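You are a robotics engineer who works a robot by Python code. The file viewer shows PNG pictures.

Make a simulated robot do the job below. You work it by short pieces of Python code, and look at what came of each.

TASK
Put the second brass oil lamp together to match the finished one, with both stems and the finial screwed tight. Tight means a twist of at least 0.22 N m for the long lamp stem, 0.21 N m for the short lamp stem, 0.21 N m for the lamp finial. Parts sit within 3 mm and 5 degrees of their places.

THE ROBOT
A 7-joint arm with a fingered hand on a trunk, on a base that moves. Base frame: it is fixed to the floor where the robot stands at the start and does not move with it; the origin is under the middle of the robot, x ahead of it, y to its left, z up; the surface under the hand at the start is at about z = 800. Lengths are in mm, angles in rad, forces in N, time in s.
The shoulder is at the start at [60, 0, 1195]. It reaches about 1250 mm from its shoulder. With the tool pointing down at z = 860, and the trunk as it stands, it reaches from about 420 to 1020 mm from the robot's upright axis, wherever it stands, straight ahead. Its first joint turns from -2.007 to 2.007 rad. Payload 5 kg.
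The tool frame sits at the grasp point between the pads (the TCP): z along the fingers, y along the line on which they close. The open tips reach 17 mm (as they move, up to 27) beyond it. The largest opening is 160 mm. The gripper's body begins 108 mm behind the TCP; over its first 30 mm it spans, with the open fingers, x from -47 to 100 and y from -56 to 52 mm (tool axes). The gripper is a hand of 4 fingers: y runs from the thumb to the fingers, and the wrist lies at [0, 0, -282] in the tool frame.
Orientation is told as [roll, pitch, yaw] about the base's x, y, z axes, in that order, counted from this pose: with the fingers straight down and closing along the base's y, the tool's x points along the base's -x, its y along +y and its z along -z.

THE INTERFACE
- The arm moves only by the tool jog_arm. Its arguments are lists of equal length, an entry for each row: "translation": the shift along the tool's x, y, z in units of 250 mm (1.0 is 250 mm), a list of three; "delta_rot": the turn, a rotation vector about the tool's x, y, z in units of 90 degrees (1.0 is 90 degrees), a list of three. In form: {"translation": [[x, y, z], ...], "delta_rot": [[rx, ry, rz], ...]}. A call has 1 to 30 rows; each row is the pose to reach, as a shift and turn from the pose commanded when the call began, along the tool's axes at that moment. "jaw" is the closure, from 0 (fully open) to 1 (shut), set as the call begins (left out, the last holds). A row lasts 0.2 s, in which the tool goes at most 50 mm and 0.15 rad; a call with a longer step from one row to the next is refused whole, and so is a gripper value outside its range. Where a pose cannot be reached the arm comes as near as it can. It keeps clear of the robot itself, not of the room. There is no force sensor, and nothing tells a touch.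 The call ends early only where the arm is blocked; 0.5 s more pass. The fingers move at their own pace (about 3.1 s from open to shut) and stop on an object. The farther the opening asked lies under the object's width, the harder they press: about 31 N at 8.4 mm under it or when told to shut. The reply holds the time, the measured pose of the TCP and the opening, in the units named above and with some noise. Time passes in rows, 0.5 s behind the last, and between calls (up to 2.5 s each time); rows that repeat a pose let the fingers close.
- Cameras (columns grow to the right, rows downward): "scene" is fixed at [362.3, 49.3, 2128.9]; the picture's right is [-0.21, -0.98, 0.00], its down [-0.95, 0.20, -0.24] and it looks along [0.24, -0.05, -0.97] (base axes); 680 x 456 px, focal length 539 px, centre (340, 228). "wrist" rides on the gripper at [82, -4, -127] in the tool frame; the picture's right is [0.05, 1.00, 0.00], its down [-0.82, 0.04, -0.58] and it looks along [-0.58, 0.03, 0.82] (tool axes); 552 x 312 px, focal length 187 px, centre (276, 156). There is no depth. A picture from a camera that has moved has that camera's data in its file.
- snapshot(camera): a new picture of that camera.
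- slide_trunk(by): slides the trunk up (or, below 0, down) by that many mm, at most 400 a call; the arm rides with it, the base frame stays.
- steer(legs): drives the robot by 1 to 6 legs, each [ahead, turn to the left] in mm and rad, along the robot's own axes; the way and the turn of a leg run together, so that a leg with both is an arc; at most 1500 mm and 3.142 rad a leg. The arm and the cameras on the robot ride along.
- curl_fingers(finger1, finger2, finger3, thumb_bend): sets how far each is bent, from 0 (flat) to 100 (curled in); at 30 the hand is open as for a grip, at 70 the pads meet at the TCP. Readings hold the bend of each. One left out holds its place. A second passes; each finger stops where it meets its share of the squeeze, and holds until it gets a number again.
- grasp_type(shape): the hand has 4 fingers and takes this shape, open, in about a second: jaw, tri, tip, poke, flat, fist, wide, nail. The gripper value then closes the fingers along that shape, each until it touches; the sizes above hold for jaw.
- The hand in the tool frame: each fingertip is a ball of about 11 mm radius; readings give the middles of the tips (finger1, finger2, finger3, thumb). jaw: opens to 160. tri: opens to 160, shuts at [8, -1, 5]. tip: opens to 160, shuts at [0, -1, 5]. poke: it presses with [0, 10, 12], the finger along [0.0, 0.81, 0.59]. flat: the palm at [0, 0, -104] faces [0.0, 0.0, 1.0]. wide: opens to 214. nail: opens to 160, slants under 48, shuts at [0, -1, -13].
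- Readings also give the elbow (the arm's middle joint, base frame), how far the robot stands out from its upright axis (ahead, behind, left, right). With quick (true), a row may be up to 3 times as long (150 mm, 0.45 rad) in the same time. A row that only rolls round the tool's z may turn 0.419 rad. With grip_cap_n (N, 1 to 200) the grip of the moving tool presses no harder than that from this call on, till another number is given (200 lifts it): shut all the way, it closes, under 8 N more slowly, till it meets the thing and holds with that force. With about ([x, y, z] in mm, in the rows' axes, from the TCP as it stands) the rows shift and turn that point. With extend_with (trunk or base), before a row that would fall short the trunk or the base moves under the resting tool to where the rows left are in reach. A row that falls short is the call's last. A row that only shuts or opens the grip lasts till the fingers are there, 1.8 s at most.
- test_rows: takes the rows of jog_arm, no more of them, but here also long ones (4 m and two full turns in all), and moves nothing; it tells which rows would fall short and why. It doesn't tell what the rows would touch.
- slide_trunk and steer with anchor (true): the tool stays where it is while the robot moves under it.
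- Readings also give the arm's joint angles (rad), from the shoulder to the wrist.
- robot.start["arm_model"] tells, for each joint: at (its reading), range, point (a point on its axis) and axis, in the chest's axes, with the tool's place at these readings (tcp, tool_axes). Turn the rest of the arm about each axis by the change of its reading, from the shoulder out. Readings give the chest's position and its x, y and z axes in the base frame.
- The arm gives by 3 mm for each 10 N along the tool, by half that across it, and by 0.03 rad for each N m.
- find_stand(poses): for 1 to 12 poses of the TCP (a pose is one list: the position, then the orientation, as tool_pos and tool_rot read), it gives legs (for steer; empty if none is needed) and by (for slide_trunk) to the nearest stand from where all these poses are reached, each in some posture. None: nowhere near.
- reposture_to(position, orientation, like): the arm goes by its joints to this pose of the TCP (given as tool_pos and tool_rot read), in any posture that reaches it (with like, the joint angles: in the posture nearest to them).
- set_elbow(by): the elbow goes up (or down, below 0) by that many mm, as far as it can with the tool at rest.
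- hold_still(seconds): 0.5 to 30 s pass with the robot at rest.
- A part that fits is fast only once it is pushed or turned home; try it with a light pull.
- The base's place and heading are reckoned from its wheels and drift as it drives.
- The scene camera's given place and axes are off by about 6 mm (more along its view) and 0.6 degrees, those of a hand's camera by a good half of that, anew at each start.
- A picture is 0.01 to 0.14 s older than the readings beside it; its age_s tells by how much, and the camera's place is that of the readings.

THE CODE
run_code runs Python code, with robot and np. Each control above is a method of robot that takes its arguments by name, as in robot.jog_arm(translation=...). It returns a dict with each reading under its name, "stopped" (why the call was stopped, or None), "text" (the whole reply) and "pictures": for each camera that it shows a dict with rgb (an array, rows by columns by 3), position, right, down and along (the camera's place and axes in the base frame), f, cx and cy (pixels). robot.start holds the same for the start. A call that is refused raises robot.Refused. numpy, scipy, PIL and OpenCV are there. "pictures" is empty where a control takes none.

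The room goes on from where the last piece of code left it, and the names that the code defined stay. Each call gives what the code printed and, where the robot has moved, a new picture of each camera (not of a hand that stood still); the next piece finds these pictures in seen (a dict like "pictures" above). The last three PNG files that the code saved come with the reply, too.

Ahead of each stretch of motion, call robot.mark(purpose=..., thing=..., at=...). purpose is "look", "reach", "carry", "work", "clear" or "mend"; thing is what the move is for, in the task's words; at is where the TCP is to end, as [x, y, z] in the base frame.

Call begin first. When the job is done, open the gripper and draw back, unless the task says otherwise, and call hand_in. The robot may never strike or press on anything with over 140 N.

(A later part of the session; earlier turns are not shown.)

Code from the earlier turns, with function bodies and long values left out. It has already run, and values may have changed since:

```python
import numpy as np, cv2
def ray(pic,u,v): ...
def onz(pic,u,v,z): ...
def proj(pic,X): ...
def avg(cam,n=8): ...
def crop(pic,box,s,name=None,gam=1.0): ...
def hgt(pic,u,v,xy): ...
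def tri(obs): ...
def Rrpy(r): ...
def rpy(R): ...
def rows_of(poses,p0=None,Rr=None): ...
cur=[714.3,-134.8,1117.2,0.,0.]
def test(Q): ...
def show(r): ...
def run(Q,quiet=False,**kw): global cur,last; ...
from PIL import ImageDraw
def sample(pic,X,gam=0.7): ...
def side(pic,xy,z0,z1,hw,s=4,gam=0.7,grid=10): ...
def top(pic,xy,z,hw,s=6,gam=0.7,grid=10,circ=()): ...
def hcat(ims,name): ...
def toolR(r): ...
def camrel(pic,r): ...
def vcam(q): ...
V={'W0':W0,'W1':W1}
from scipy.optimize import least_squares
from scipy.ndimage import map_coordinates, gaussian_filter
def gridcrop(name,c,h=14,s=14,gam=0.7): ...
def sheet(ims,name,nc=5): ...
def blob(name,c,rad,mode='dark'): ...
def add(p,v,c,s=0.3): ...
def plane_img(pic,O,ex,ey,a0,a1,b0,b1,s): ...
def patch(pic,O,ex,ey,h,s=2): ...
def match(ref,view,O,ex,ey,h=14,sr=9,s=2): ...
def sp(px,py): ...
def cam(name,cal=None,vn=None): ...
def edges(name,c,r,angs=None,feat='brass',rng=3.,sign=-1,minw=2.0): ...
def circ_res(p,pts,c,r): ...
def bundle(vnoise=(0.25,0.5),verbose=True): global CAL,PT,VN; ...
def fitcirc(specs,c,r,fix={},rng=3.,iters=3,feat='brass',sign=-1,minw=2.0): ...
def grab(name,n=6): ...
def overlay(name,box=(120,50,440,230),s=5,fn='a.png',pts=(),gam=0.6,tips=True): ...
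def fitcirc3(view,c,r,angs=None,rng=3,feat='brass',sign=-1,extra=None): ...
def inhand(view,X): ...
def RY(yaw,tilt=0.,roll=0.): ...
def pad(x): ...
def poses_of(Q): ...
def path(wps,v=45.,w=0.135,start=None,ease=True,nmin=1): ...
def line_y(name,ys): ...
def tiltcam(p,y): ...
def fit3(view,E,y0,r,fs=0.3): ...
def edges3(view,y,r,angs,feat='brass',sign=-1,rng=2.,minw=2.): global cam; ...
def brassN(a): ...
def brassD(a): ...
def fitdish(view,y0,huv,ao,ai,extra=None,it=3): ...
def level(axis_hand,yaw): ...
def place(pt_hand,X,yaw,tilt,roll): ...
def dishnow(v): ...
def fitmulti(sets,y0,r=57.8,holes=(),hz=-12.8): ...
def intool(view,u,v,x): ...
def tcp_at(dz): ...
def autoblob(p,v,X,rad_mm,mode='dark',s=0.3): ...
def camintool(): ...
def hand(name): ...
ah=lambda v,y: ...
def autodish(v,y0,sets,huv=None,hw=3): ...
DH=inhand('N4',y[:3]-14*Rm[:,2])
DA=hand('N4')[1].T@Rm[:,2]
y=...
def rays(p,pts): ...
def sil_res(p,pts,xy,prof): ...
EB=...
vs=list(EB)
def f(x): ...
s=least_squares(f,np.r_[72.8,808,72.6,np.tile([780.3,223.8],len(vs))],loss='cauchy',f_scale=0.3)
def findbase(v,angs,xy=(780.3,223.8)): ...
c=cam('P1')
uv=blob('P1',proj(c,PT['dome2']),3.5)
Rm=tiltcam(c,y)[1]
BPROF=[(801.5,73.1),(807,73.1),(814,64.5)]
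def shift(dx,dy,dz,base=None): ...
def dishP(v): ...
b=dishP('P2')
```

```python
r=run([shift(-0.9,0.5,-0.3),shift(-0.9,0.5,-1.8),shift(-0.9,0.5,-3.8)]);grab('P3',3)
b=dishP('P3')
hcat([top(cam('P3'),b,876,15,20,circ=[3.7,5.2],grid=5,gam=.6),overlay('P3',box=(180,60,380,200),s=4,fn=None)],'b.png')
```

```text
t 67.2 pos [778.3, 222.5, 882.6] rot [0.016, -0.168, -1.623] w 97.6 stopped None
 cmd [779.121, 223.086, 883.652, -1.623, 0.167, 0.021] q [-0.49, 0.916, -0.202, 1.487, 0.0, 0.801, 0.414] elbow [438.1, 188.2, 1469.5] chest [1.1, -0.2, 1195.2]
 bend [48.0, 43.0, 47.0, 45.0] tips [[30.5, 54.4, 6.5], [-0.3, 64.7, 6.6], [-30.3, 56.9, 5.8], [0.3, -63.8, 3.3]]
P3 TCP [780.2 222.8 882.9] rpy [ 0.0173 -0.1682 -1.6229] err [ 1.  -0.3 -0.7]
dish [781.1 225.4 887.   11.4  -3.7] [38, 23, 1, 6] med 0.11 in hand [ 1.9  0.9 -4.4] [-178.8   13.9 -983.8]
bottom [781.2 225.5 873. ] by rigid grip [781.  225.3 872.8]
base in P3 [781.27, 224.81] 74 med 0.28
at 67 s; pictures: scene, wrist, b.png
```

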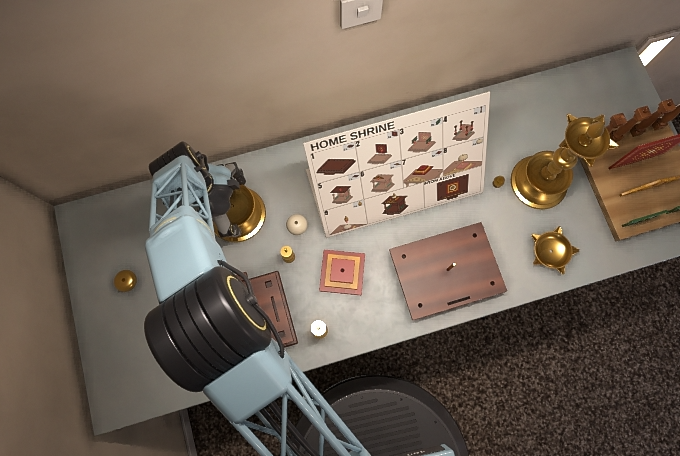

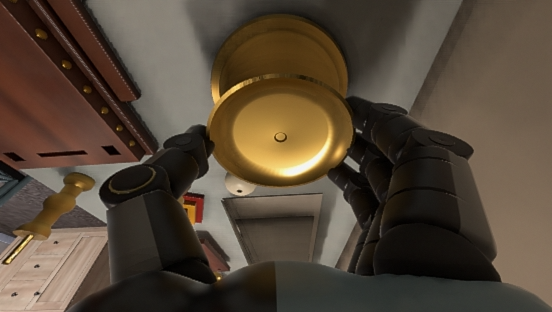

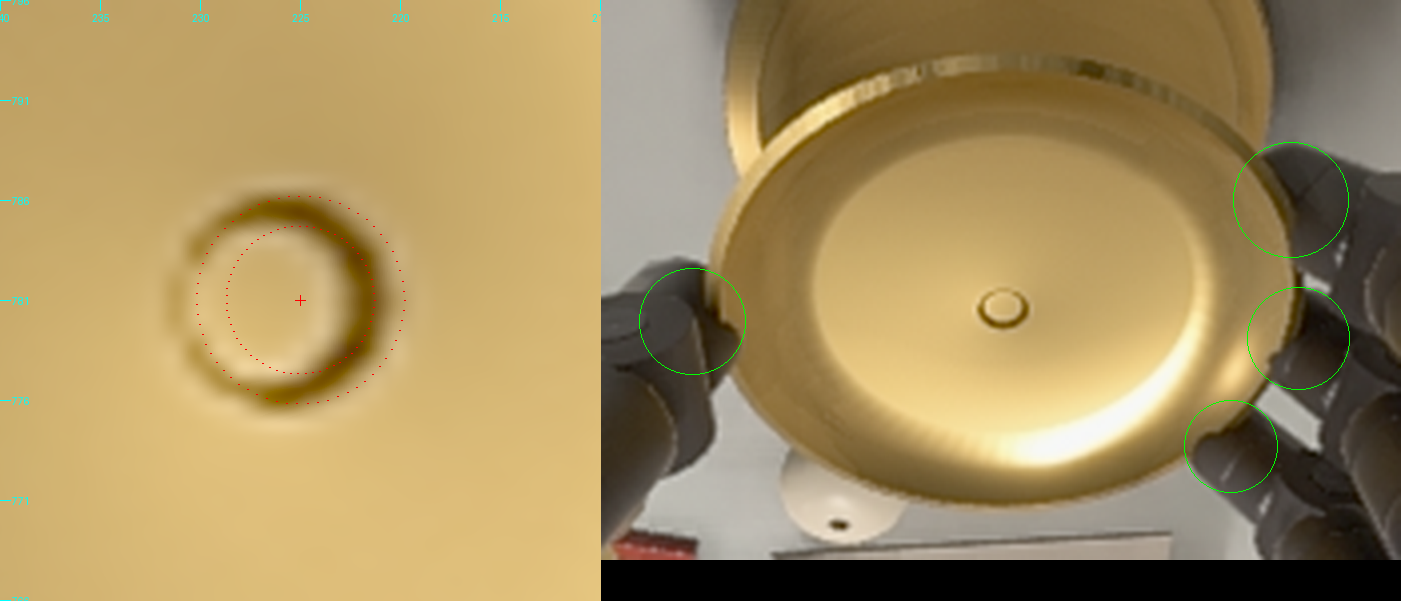

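```python
r=run([shift(0,-0.2,-1.3),shift(0,-0.2,-3)]);grab('P4',3)
b=dishP('P4')
hcat([crop(V[k],(200,60,360,195),4,None,.7) for k in('P2','P3','P4')],'a.png')
hcat([crop(V[k],(265,122,295,152),20,None,.7) for k in('P2','P3','P4')],'b.png')
```

```text
t 68.1 pos [778.8, 222.7, 880.3] rot [0.018, -0.168, -1.623] w 97.6 stopped None
 cmd [779.121, 222.886, 880.652, -1.623, 0.167, 0.021] q [-0.49, 0.92, -0.202, 1.485, 0.0, 0.798, 0.414] elbow [436.5, 192.0, 1465.2] chest [0.9, -0.3, 1195.2]
 bend [48.0, 43.0, 47.0, 45.0] tips [[30.5, 54.4, 6.5], [-0.3, 64.7, 6.6], [-30.3, 56.9, 5.8], [0.3, -63.8, 3.3]]
P4 TCP [780.3 220.9 880.5] rpy [ 0.0173 -0.168  -1.6217] err [ 1.2 -1.9 -0.1]
dish [781.3 223.5 884.6  13.3  -4.5] [38, 22, 2, 6] med 0.10 in hand [ 1.9  0.9 -4.5] [-180.5   13.2 -983.5]
bottom [781.3 223.7 870.6] by rigid grip [781.1 223.5 870.3]
base in P4 [781.28, 223.87] 90 med 0.28
at 68 s; pictures: scene, wrist, a.png, b.png
```

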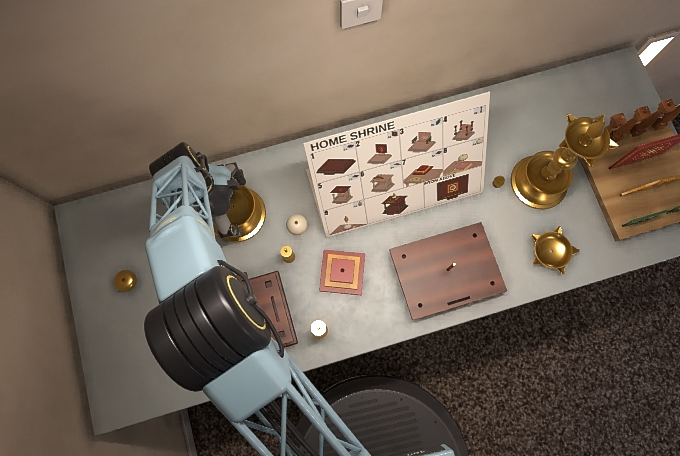

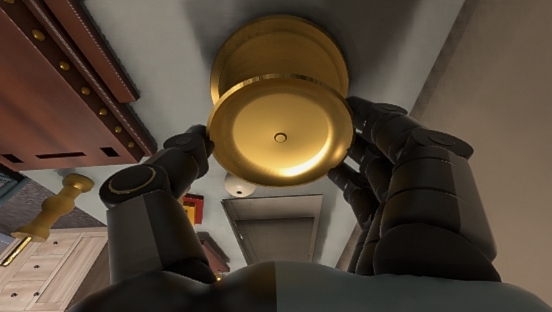

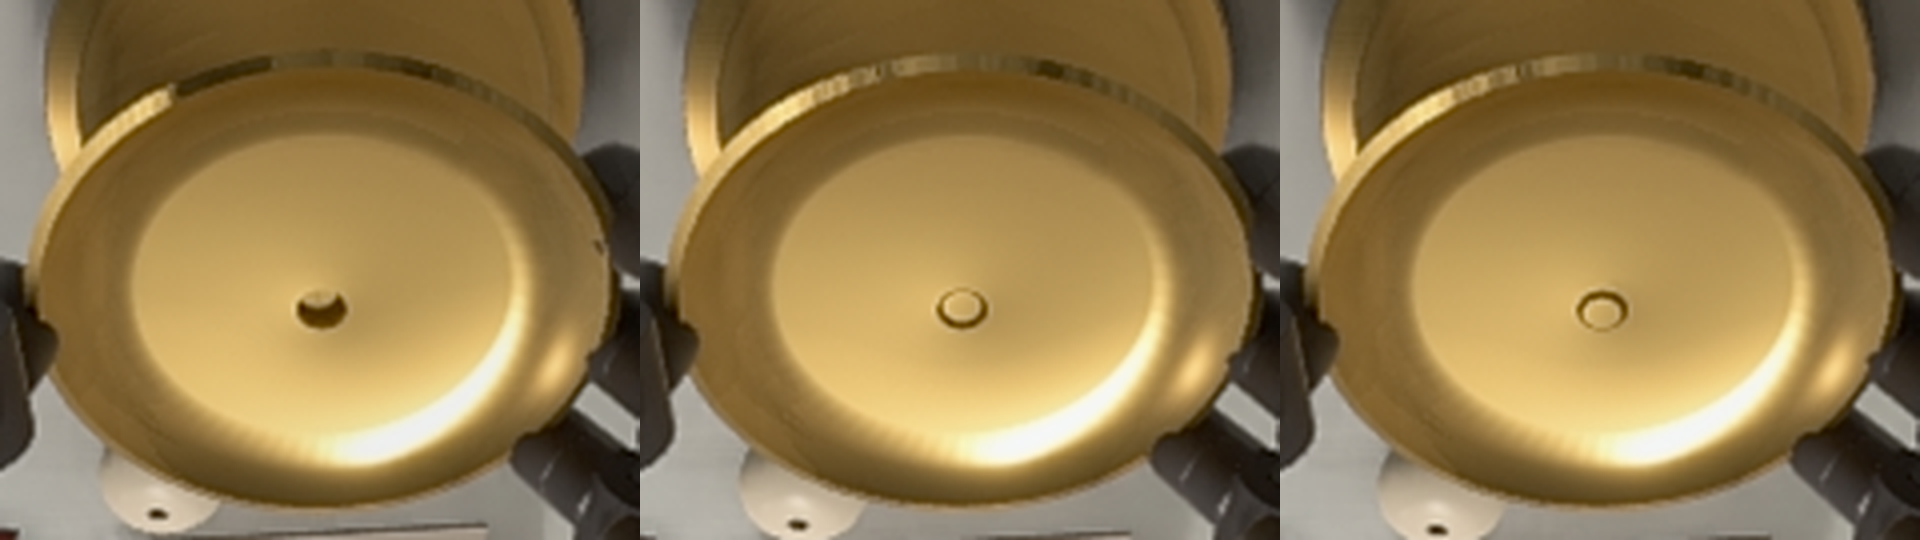

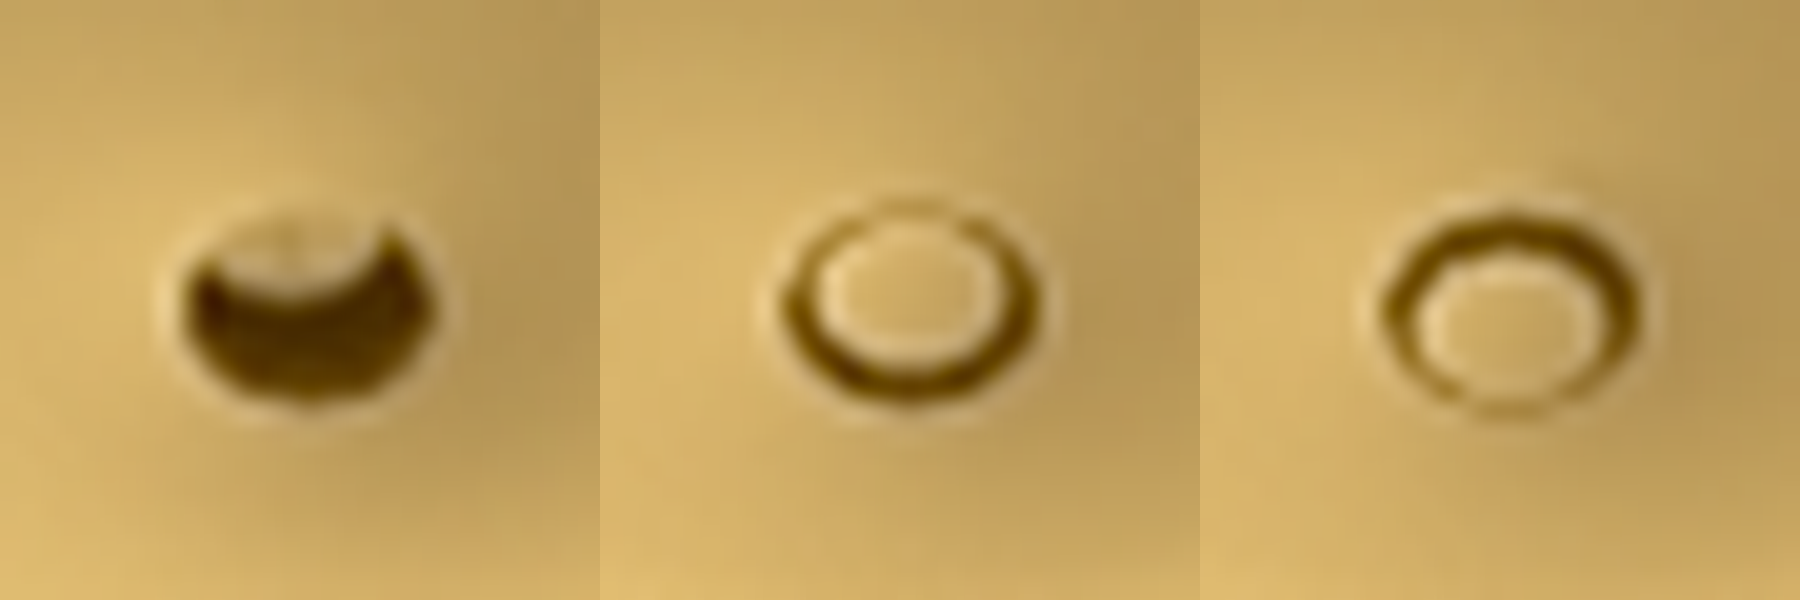

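```python
r=run([shift(0,0,-dz) for dz in (2.5,6,9.5,12)]);grab('P5',3)
b=dishP('P5')
hcat([crop(V[k],(200,60,360,195),5,None,.7) for k in('P4','P5')],'a.png')
```

```text
t 69.0 pos [778.8, 222.1, 870.1] rot [0.016, -0.168, -1.623] w 97.5 stopped None
 cmd [779.121, 222.886, 868.652, -1.623, 0.167, 0.021] q [-0.49, 0.935, -0.201, 1.482, 0.002, 0.787, 0.415] elbow [442.0, 194.0, 1458.3] chest [0.6, -0.5, 1195.3]
 bend [48.0, 43.0, 47.0, 45.0] tips [[30.5, 54.4, 6.5], [-0.3, 64.7, 6.6], [-30.3, 56.9, 5.8], [0.3, -63.8, 3.3]]
P5 TCP [780.4 221.1 870.6] rpy [ 0.0146 -0.1683 -1.6223] err [ 1.2 -1.8  2. ]
dish [781.4 223.8 875.2   3.3  -0.9] [38, 29, 6, 7] med 0.10 in hand [ 1.9  1.  -5. ] [-170.8   13.7 -985.2]
bottom [781.5 223.8 861.2] by rigid grip [781.2 223.6 860.5]
base in P5 [780.8, 223.93] 90 med 0.37
at 69 s; pictures: scene, wrist, a.png
```

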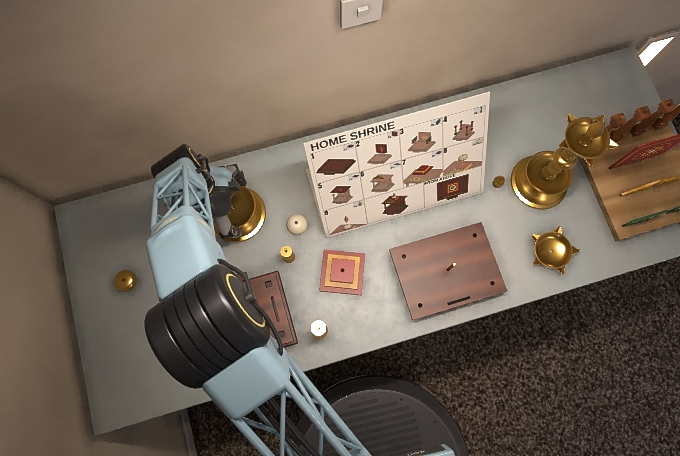

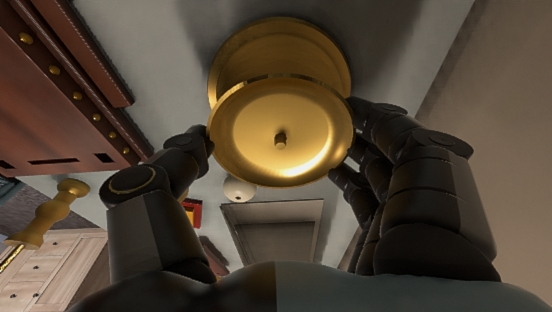

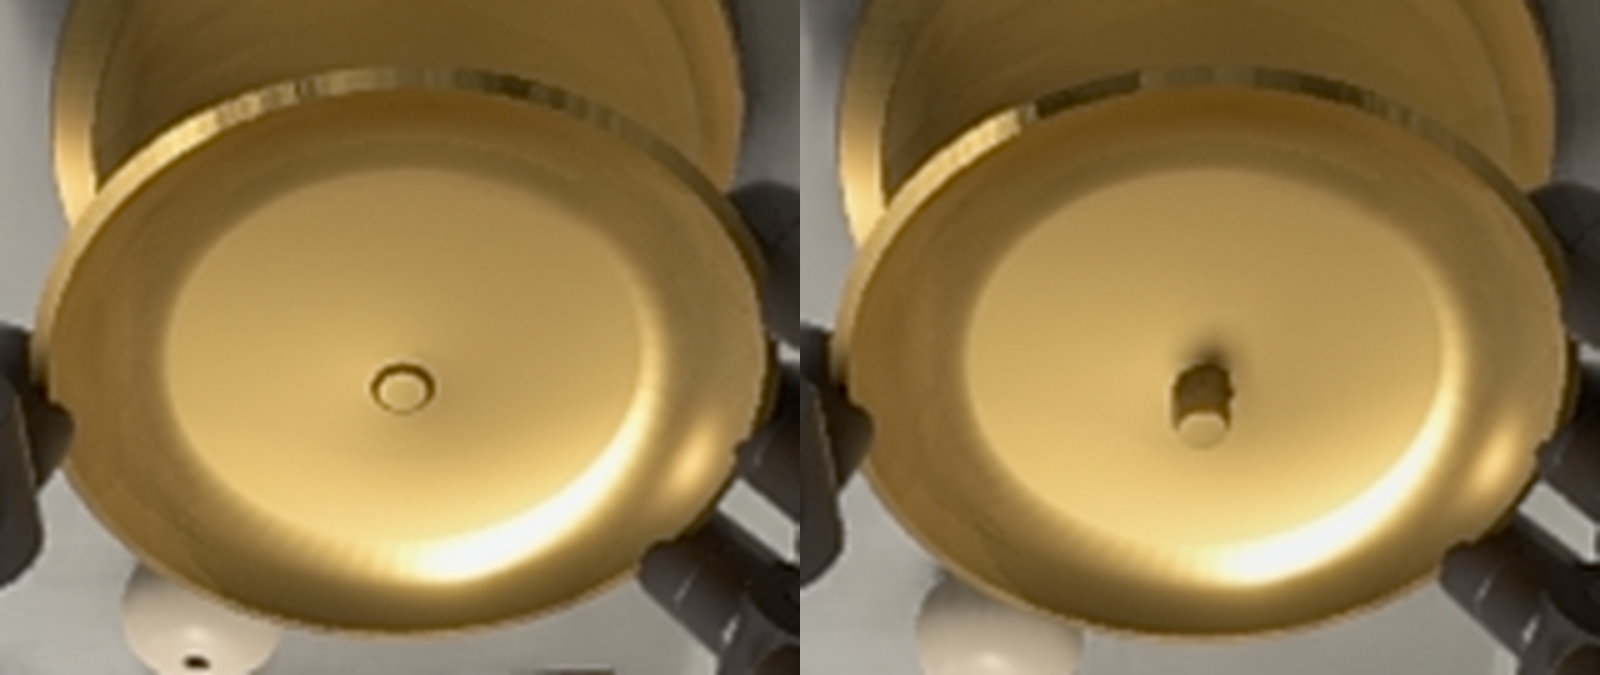

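```python
robot.mark(purpose="clear",thing="lamp drip dish",at=[779,223,925])
r=robot.grasp_type(shape='tip');last=r;show(r);grab('P6',3)
b=dishP('P6')
overlay('P6',box=(0,0,552,312),s=3,fn='a.png')
# long stem from the earlier pictures
for v in('P1','P5','M1'):print(v,proj(cam(v),(445,78,801)),proj(cam(v),(445,78,896)))
hcat([side(cam(v),(446,77),790,950,30,6) for v in('M1','M2','P1','P5','P6')]+[top(cam('S1'),(446,77),896,30,8)],'b.png')
```

```text
t 69.9 pos [779.4, 222.8, 867.9] rot [0.018, -0.168, -1.623] w 160.2 stopped None
 cmd [779.121, 222.886, 868.652, -1.623, 0.167, 0.021] q [-0.49, 0.937, -0.199, 1.484, 0.002, 0.784, 0.415] elbow [441.8, 192.6, 1457.0] chest [0.8, -0.3, 1195.2]
 bend [4.0, 30.0, 7.0, 31.0] tips [[29.7, 121.6, -13.8], [0.4, 90.6, 6.8], [-29.4, 119.0, -9.5], [0.3, -90.6, 5.4]]
P6 TCP [780.3 222.5 867.6] rpy [ 0.0163 -0.1667 -1.6225] err [ 1.2 -0.4 -1.1]
dish [781.7 225.1 874.7   1.8   1.1] [39, 32, 7, 7] med 0.10 in hand [ 1.4  1.4 -7.4] [-167.7   17.3 -985.7]
bottom [781.6 225.1 860.7] by rigid grip [781.1 225.  857.4]
base in P6 [780.81, 223.75] 73 med 0.31
P1 [ 82.1 173.5] [ 31.  227.9]
P5 [ 72.3 184.2] [ 15.  244.9]
M1 [110.1 135.1] [ 22.3 193.8]
at 70 s; pictures: scene, wrist, a.png
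```

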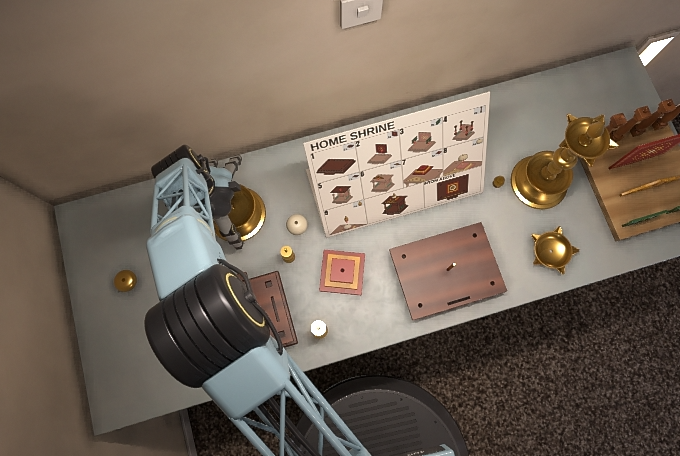

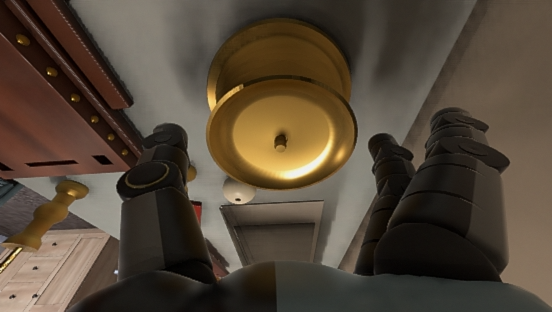

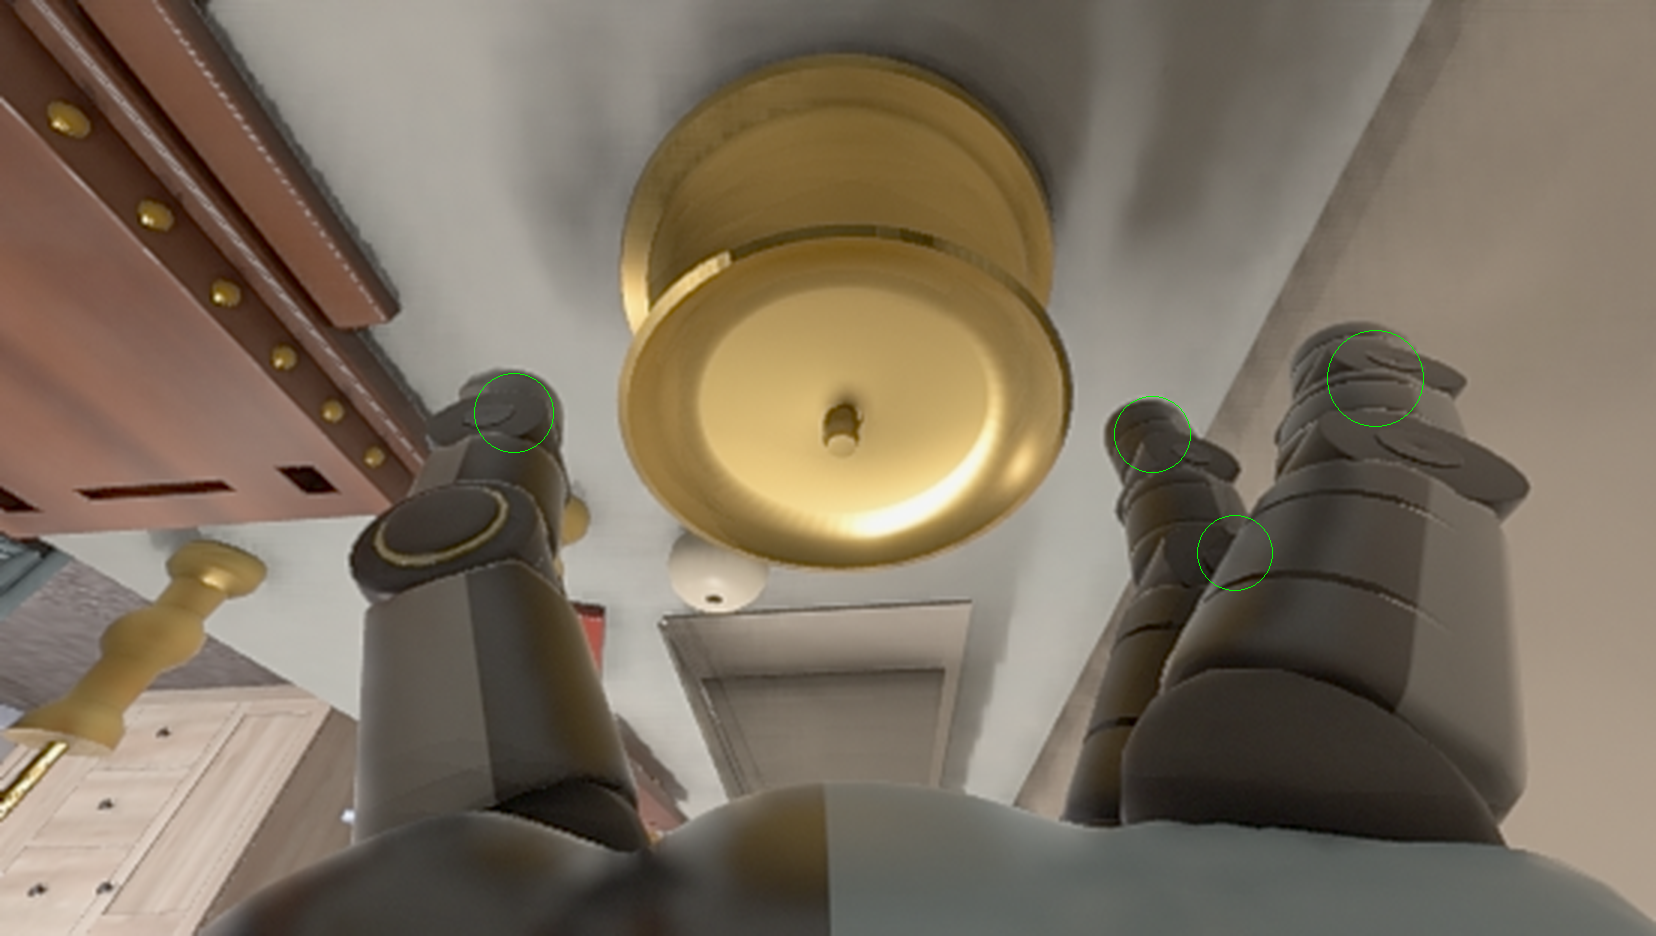

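View /workdir/runs/start0/b.png

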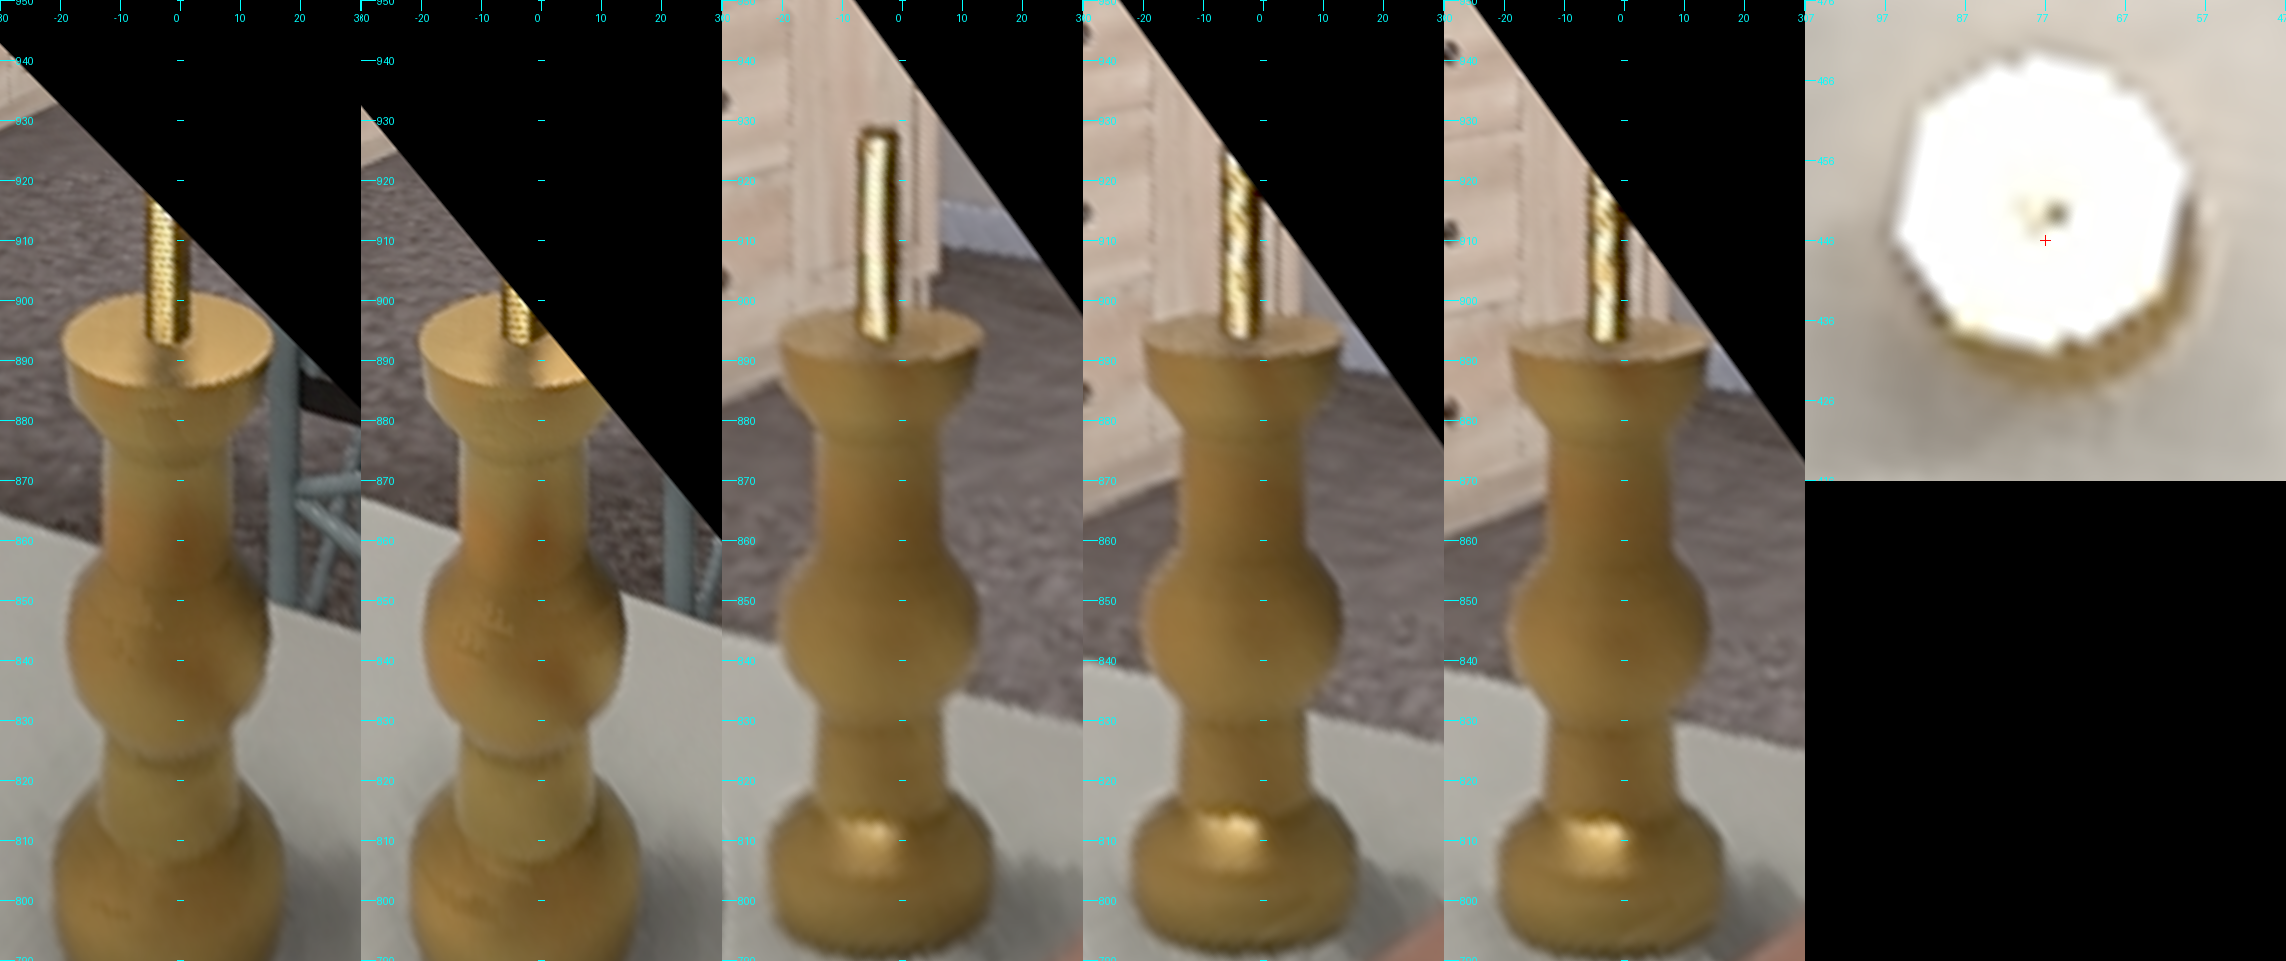

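```python
Q=path([(775,222,915,-1.55,0.12,0.01),(700,190,965,-1.1,0.03,0),(500,100,972,-0.05,0,0),(452,78,955,0.2,0,0),(449.5,76.5,925,0.25,0,0)],v=45,w=0.14)
print(len(Q),test(np.r_[Q,[[449.5,76.5,872.5,0.25,0,0]]]))
r=run(Q[:2],quiet=True) if False else None
robot.mark(purpose="reach",thing="long lamp stem",at=[449.5,76.3,872.5])
```

```text
16 every row is in reach
fingertips at the last pose, as now bent (base frame): [[390.0, 187.0, 885.0], [427.0, 163.0, 865.0], [449.0, 199.0, 882.0], [472.0, -12.0, 867.0]]
at 70 s; pictures: scene, wrist
```

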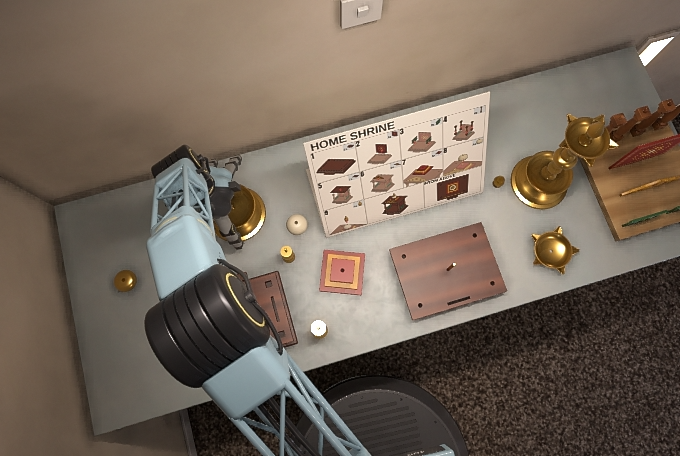

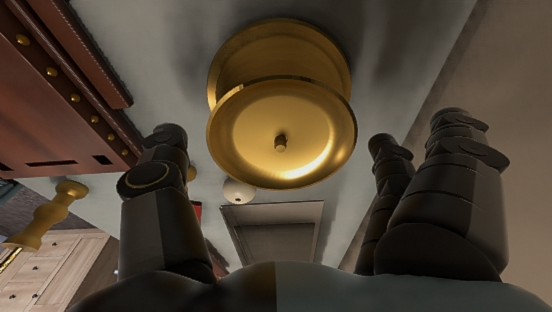

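```python
q1=shift(0,0,32)
Q=np.r_[[q1],path([(765,218,935,-1.5,0.1,0.01),(700,190,965,-1.1,0.03,0),(500,100,972,-0.05,0,0),(452,78,955,0.2,0,0),(449.5,76.5,925,0.25,0,0)],v=45,w=0.14,start=q1)]
r=run(Q,jaw=0.64);grab('Q1',3);V['S8']=avg('scene',4)
hcat([overlay('Q1',box=(176,40,376,240),s=5,fn=None,pts=[(449.5,76.3,z) for z in(801,846,894.5,929)]),crop(V['S8'],(195,170,295,270),10,None,.8)],'a.png')
```

```text
t 73.8 pos [449.0, 75.1, 924.1] rot [0.004, -0.001, 0.248] w 57.7 stopped None
 cmd [449.5, 76.5, 925.0, 0.25, 0.0, 0.0] q [0.082, 0.41, 0.297, 2.48, -0.407, 0.29, -1.237] elbow [297.6, -5.0, 1637.4] chest [0.5, -0.6, 1195.2]
 bend [2.0, 56.0, 2.0, 55.0] tips [[29.4, 123.8, -14.7], [0.1, 38.9, 7.1], [-30.0, 124.2, -15.2], [0.1, -41.2, 4.4]]
Q1 TCP [448.8  73.5 925.7] rpy [ 0.0022 -0.0017  0.2484] err [-0.7 -3.   0.7]
at 74 s; pictures: scene, wrist, a.png
```

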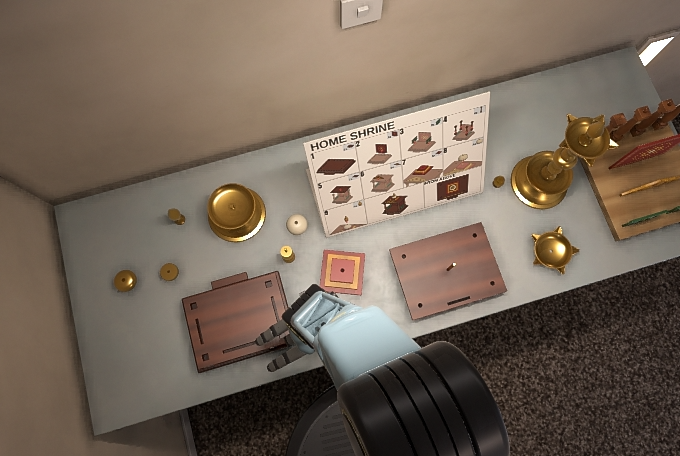

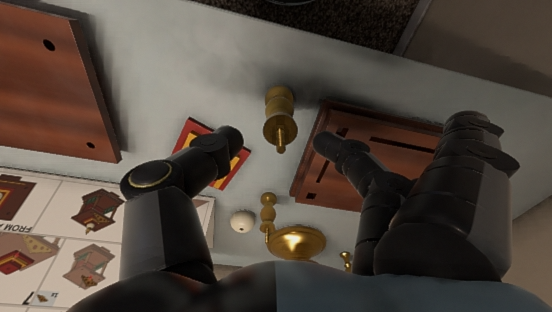

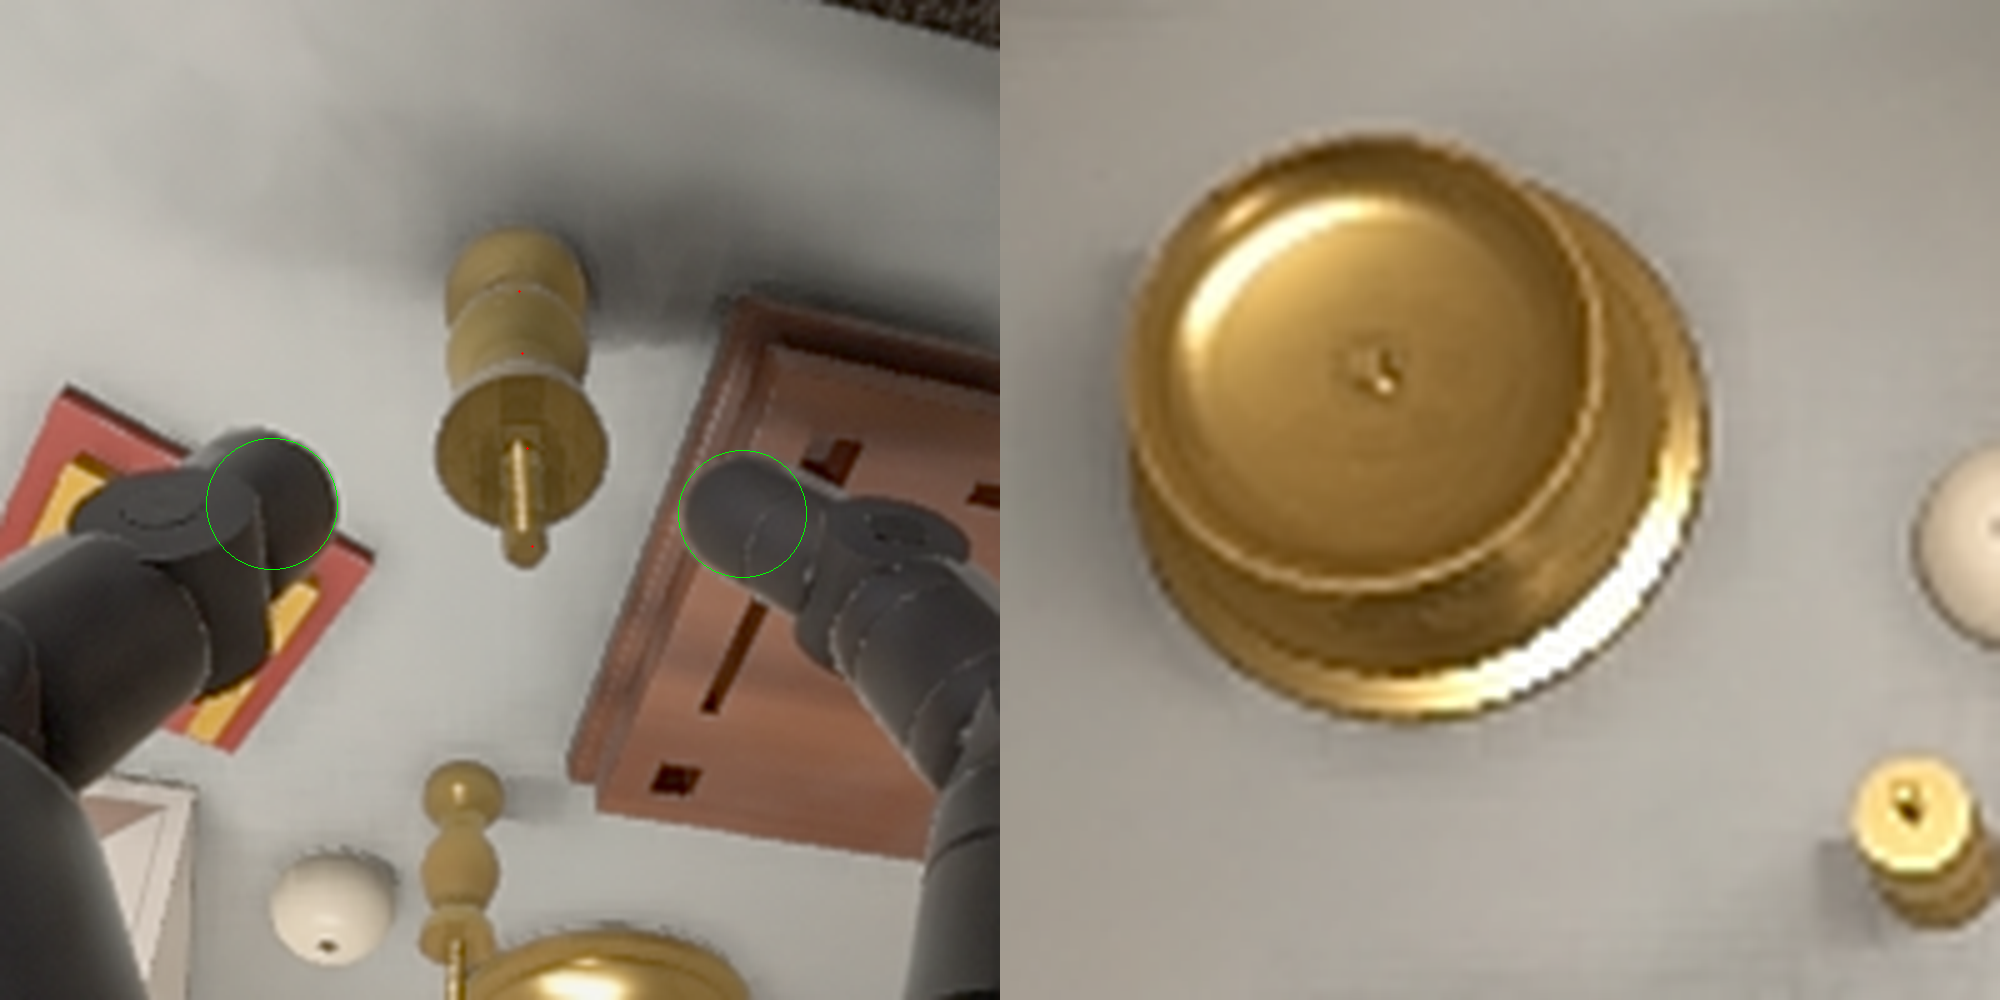

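```python
LS=[(0,18.7),(3,19),(8,18.7),(11,16.5),(15,12),(17,10.5),(30,10.5),(33,12.5),(37,15.3),(41,16.6),(45,17),(49,16.4),(53,14.5),(56,12),(58,10.5),(77,10.5),(80,12.3),(85,15.5),(89,16.7),(93.5,17),(93.6,3.5),(127,3.5),(128,2.8)]
def dense(prof,step=1.0):
    P=np.array(prof,float);z=np.unique(np.r_[np.arange(P[0,0],P[-1,0],step),P[:,0]]);return np.c_[z,np.interp(z,P[:,0],P[:,1])]
def sil(q,pts,P):
    d=rays(q,pts);t=(P[:,0][None]-q['position'][2])/d[:,2:3]
    X=q['position'][0]+t*d[:,0:1];Yy=q['position'][1]+t*d[:,1:2];r_=np.hypot(X,Yy)-P[:,1][None]
    i=r_.argmin(1);k=np.arange(len(pts));return r_[k,i]*q['f']/t[k,i],P[i,0]
def outline(v,y,P,step=1.5):
    q=tiltcam(cam(v),y)[0];t=np.radians(np.arange(0,360,4));S=8
    allp=np.array([proj(q,np.c_[r_*np.cos(t),r_*np.sin(t),np.full_like(t,z)]) for z,r_ in P])
    o=np.floor(allp.reshape(-1,2).min(0))-3;sz=((allp.reshape(-1,2).max(0)-o+3)*S).astype(int);m=np.zeros(sz[::-1],np.uint8)
    for a in allp:cv2.fillConvexPoly(m,np.round((a-o)*S).astype(np.int32),255)
    c=max(cv2.findContours(m,cv2.RETR_EXTERNAL,cv2.CHAIN_APPROX_NONE)[0],key=len)[:,0].astype(float)
    c=gaussian_filter(c,(4,0),mode='wrap');T=np.roll(c,-2,0)-np.roll(c,2,0);n=np.c_[-T[:,1],T[:,0]];n/=np.linalg.norm(n,axis=1)[:,None]
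    pts=c/S+o;k=int(step*S);pts,n=pts[::k],n[::k]
    if np.mean(sil(q,pts+n,P)[0])<np.mean(sil(q,pts-n,P)[0]):n=-n
    return pts,n
def snapedge(g,pts,n,rng,sign,minw):
    s=np.arange(-rng-1,rng+1.01,.1);X=pts[:,None]+s[None,:,None]*n[:,None]
    pr=cv2.remap(g.astype(np.float32),X[...,0].astype(np.float32),X[...,1].astype(np.float32),cv2.INTER_CUBIC)
    d=np.gradient(gaussian_filter(pr,(0,4)),s,axis=1);d=np.abs(d) if sign==0 else d*sign
    i=10+d[:,10:-10].argmax(1);k=np.arange(len(pts));ok=(i>10)&(i<len(s)-11)&(d[k,i]>minw)
    return X[k,i],ok
def fitrev(v,y0,prof,free=(0,1,2,3,4),zr=None,feat='brass',sign=-1,minw=6,rng=2.5,prior=None,draw=None,mask=None):
    P=dense(prof);y=np.array(y0,float);a=V[v]['rgb'];g=brassD(a) if feat=='brass' else gaussian_filter(a.astype(float).mean(2),.5);free=list(free)
    for it in range(3):
        pts,n=outline(v,y,P);E,ok=snapedge(g,pts,n,rng if it==0 else 1.5,sign,minw);zz=sil(tiltcam(cam(v),y)[0],pts,P)[1]
        if zr is not None:ok&=np.any([(zz>=a_)&(zz<=b_) for a_,b_ in zr],0)
        if mask is not None:ok&=mask(pts)
        E=E[ok]
        def f(x):
            z=y.copy();z[free]=x;r_=sil(tiltcam(cam(v),z)[0],E,P)[0]
            return r_ if prior is None else np.r_[r_,0.3*(z-np.array(y0))/np.array(prior)]
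        s=least_squares(f,y[free],loss='cauchy',f_scale=0.3,x_scale=np.array([1,1,1,10,10.])[free]);y[free]=s.x
    Rm=tiltcam(cam(v),y)[1]
    with np.printoptions(precision=2):print(v,'foot',y[:3],'tilt',y[3:].round(0),'n',len(E),'med %.2f mean %.2f'%(np.median(np.abs(s.fun[:len(E)])),np.median(s.fun[:len(E)])),'| hand foot',inhand(v,y[:3]),'axis',(hand(v)[1].T@Rm[:,2]*1000).round(0))
    if draw:
        pts,n=outline(v,y,P,0.7);o=np.floor(pts.min(0)).astype(int)-14;e=np.ceil(pts.max(0)).astype(int)+14
        im=crop(V[v],(*o,*e),draw,None,.6);dr=ImageDraw.Draw(im)
        for p_ in pts:dr.point(tuple((p_+.5-o)*draw),fill=(255,0,0))
        for p_ in E:x_,y_=(p_+.5-o)*draw;dr.ellipse([x_-1,y_-1,x_+1,y_+1],fill=(0,255,255))
        return y,im
    return y
y,im=fitrev('Q1',(449.7,75.3,801,0,0),LS,free=(0,1),draw=10)
tp=hand('Q1')[0];q=[cur[0]+y[0]-tp[0],cur[1]+y[1]-tp[1]+0.3,872.3,0.25,0,0];print(q)
r=run(path([shift(0,0,25,q),q],v=20));grab('Q2',3)
y,im2=fitrev('Q2',y,LS,free=(0,1),draw=10);y2=fitrev('Q2',y,LS)
hcat([im,im2],'a.png')
```

```text
Q1 foot [450.99  75.38 801.  ] tilt [0. 0.] n 105 med 0.48 mean -0.48 | hand foot [ -2.36   1.02 124.75] axis [   -2.     2. -1000.]
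[np.float64(451.67494689737464), np.float64(78.6771386701808), 872.3, 0.25, 0, 0]
t 75.0 pos [450.5, 77.3, 871.9] rot [0.004, 0.001, 0.246] w 57.7 stopped None
 cmd [451.675, 78.677, 872.3, 0.25, 0.0, 0.0] q [-0.049, 0.536, 0.157, 2.468, -0.487, 0.161, -1.15] elbow [350.1, 24.1, 1600.6] chest [0.9, -0.4, 1195.2]
 bend [2.0, 56.0, 2.0, 55.0] tips [[29.4, 123.8, -14.7], [0.1, 38.9, 7.1], [-30.0, 124.2, -15.2], [0.1, -41.2, 4.4]]
Q2 TCP [452.1  76.9 872.4] rpy [ 0.0048 -0.0006  0.2467] err [ 0.5 -1.8  0.1]
Q2 foot [452.18  75.89 801.  ] tilt [0. 0.] n 153 med 0.42 mean -0.40 | hand foot [ 0.23 -1.3  71.36] axis [   -1.     5. -1000.]
Q2 foot [453.61  76.69 797.54] tilt [-3. 18.] n 157 med 0.22 mean 0.03 | hand foot [-1.34 -0.89 74.82] axis [  -19.     3. -1000.]
at 75 s; pictures: scene, wrist, a.png
```

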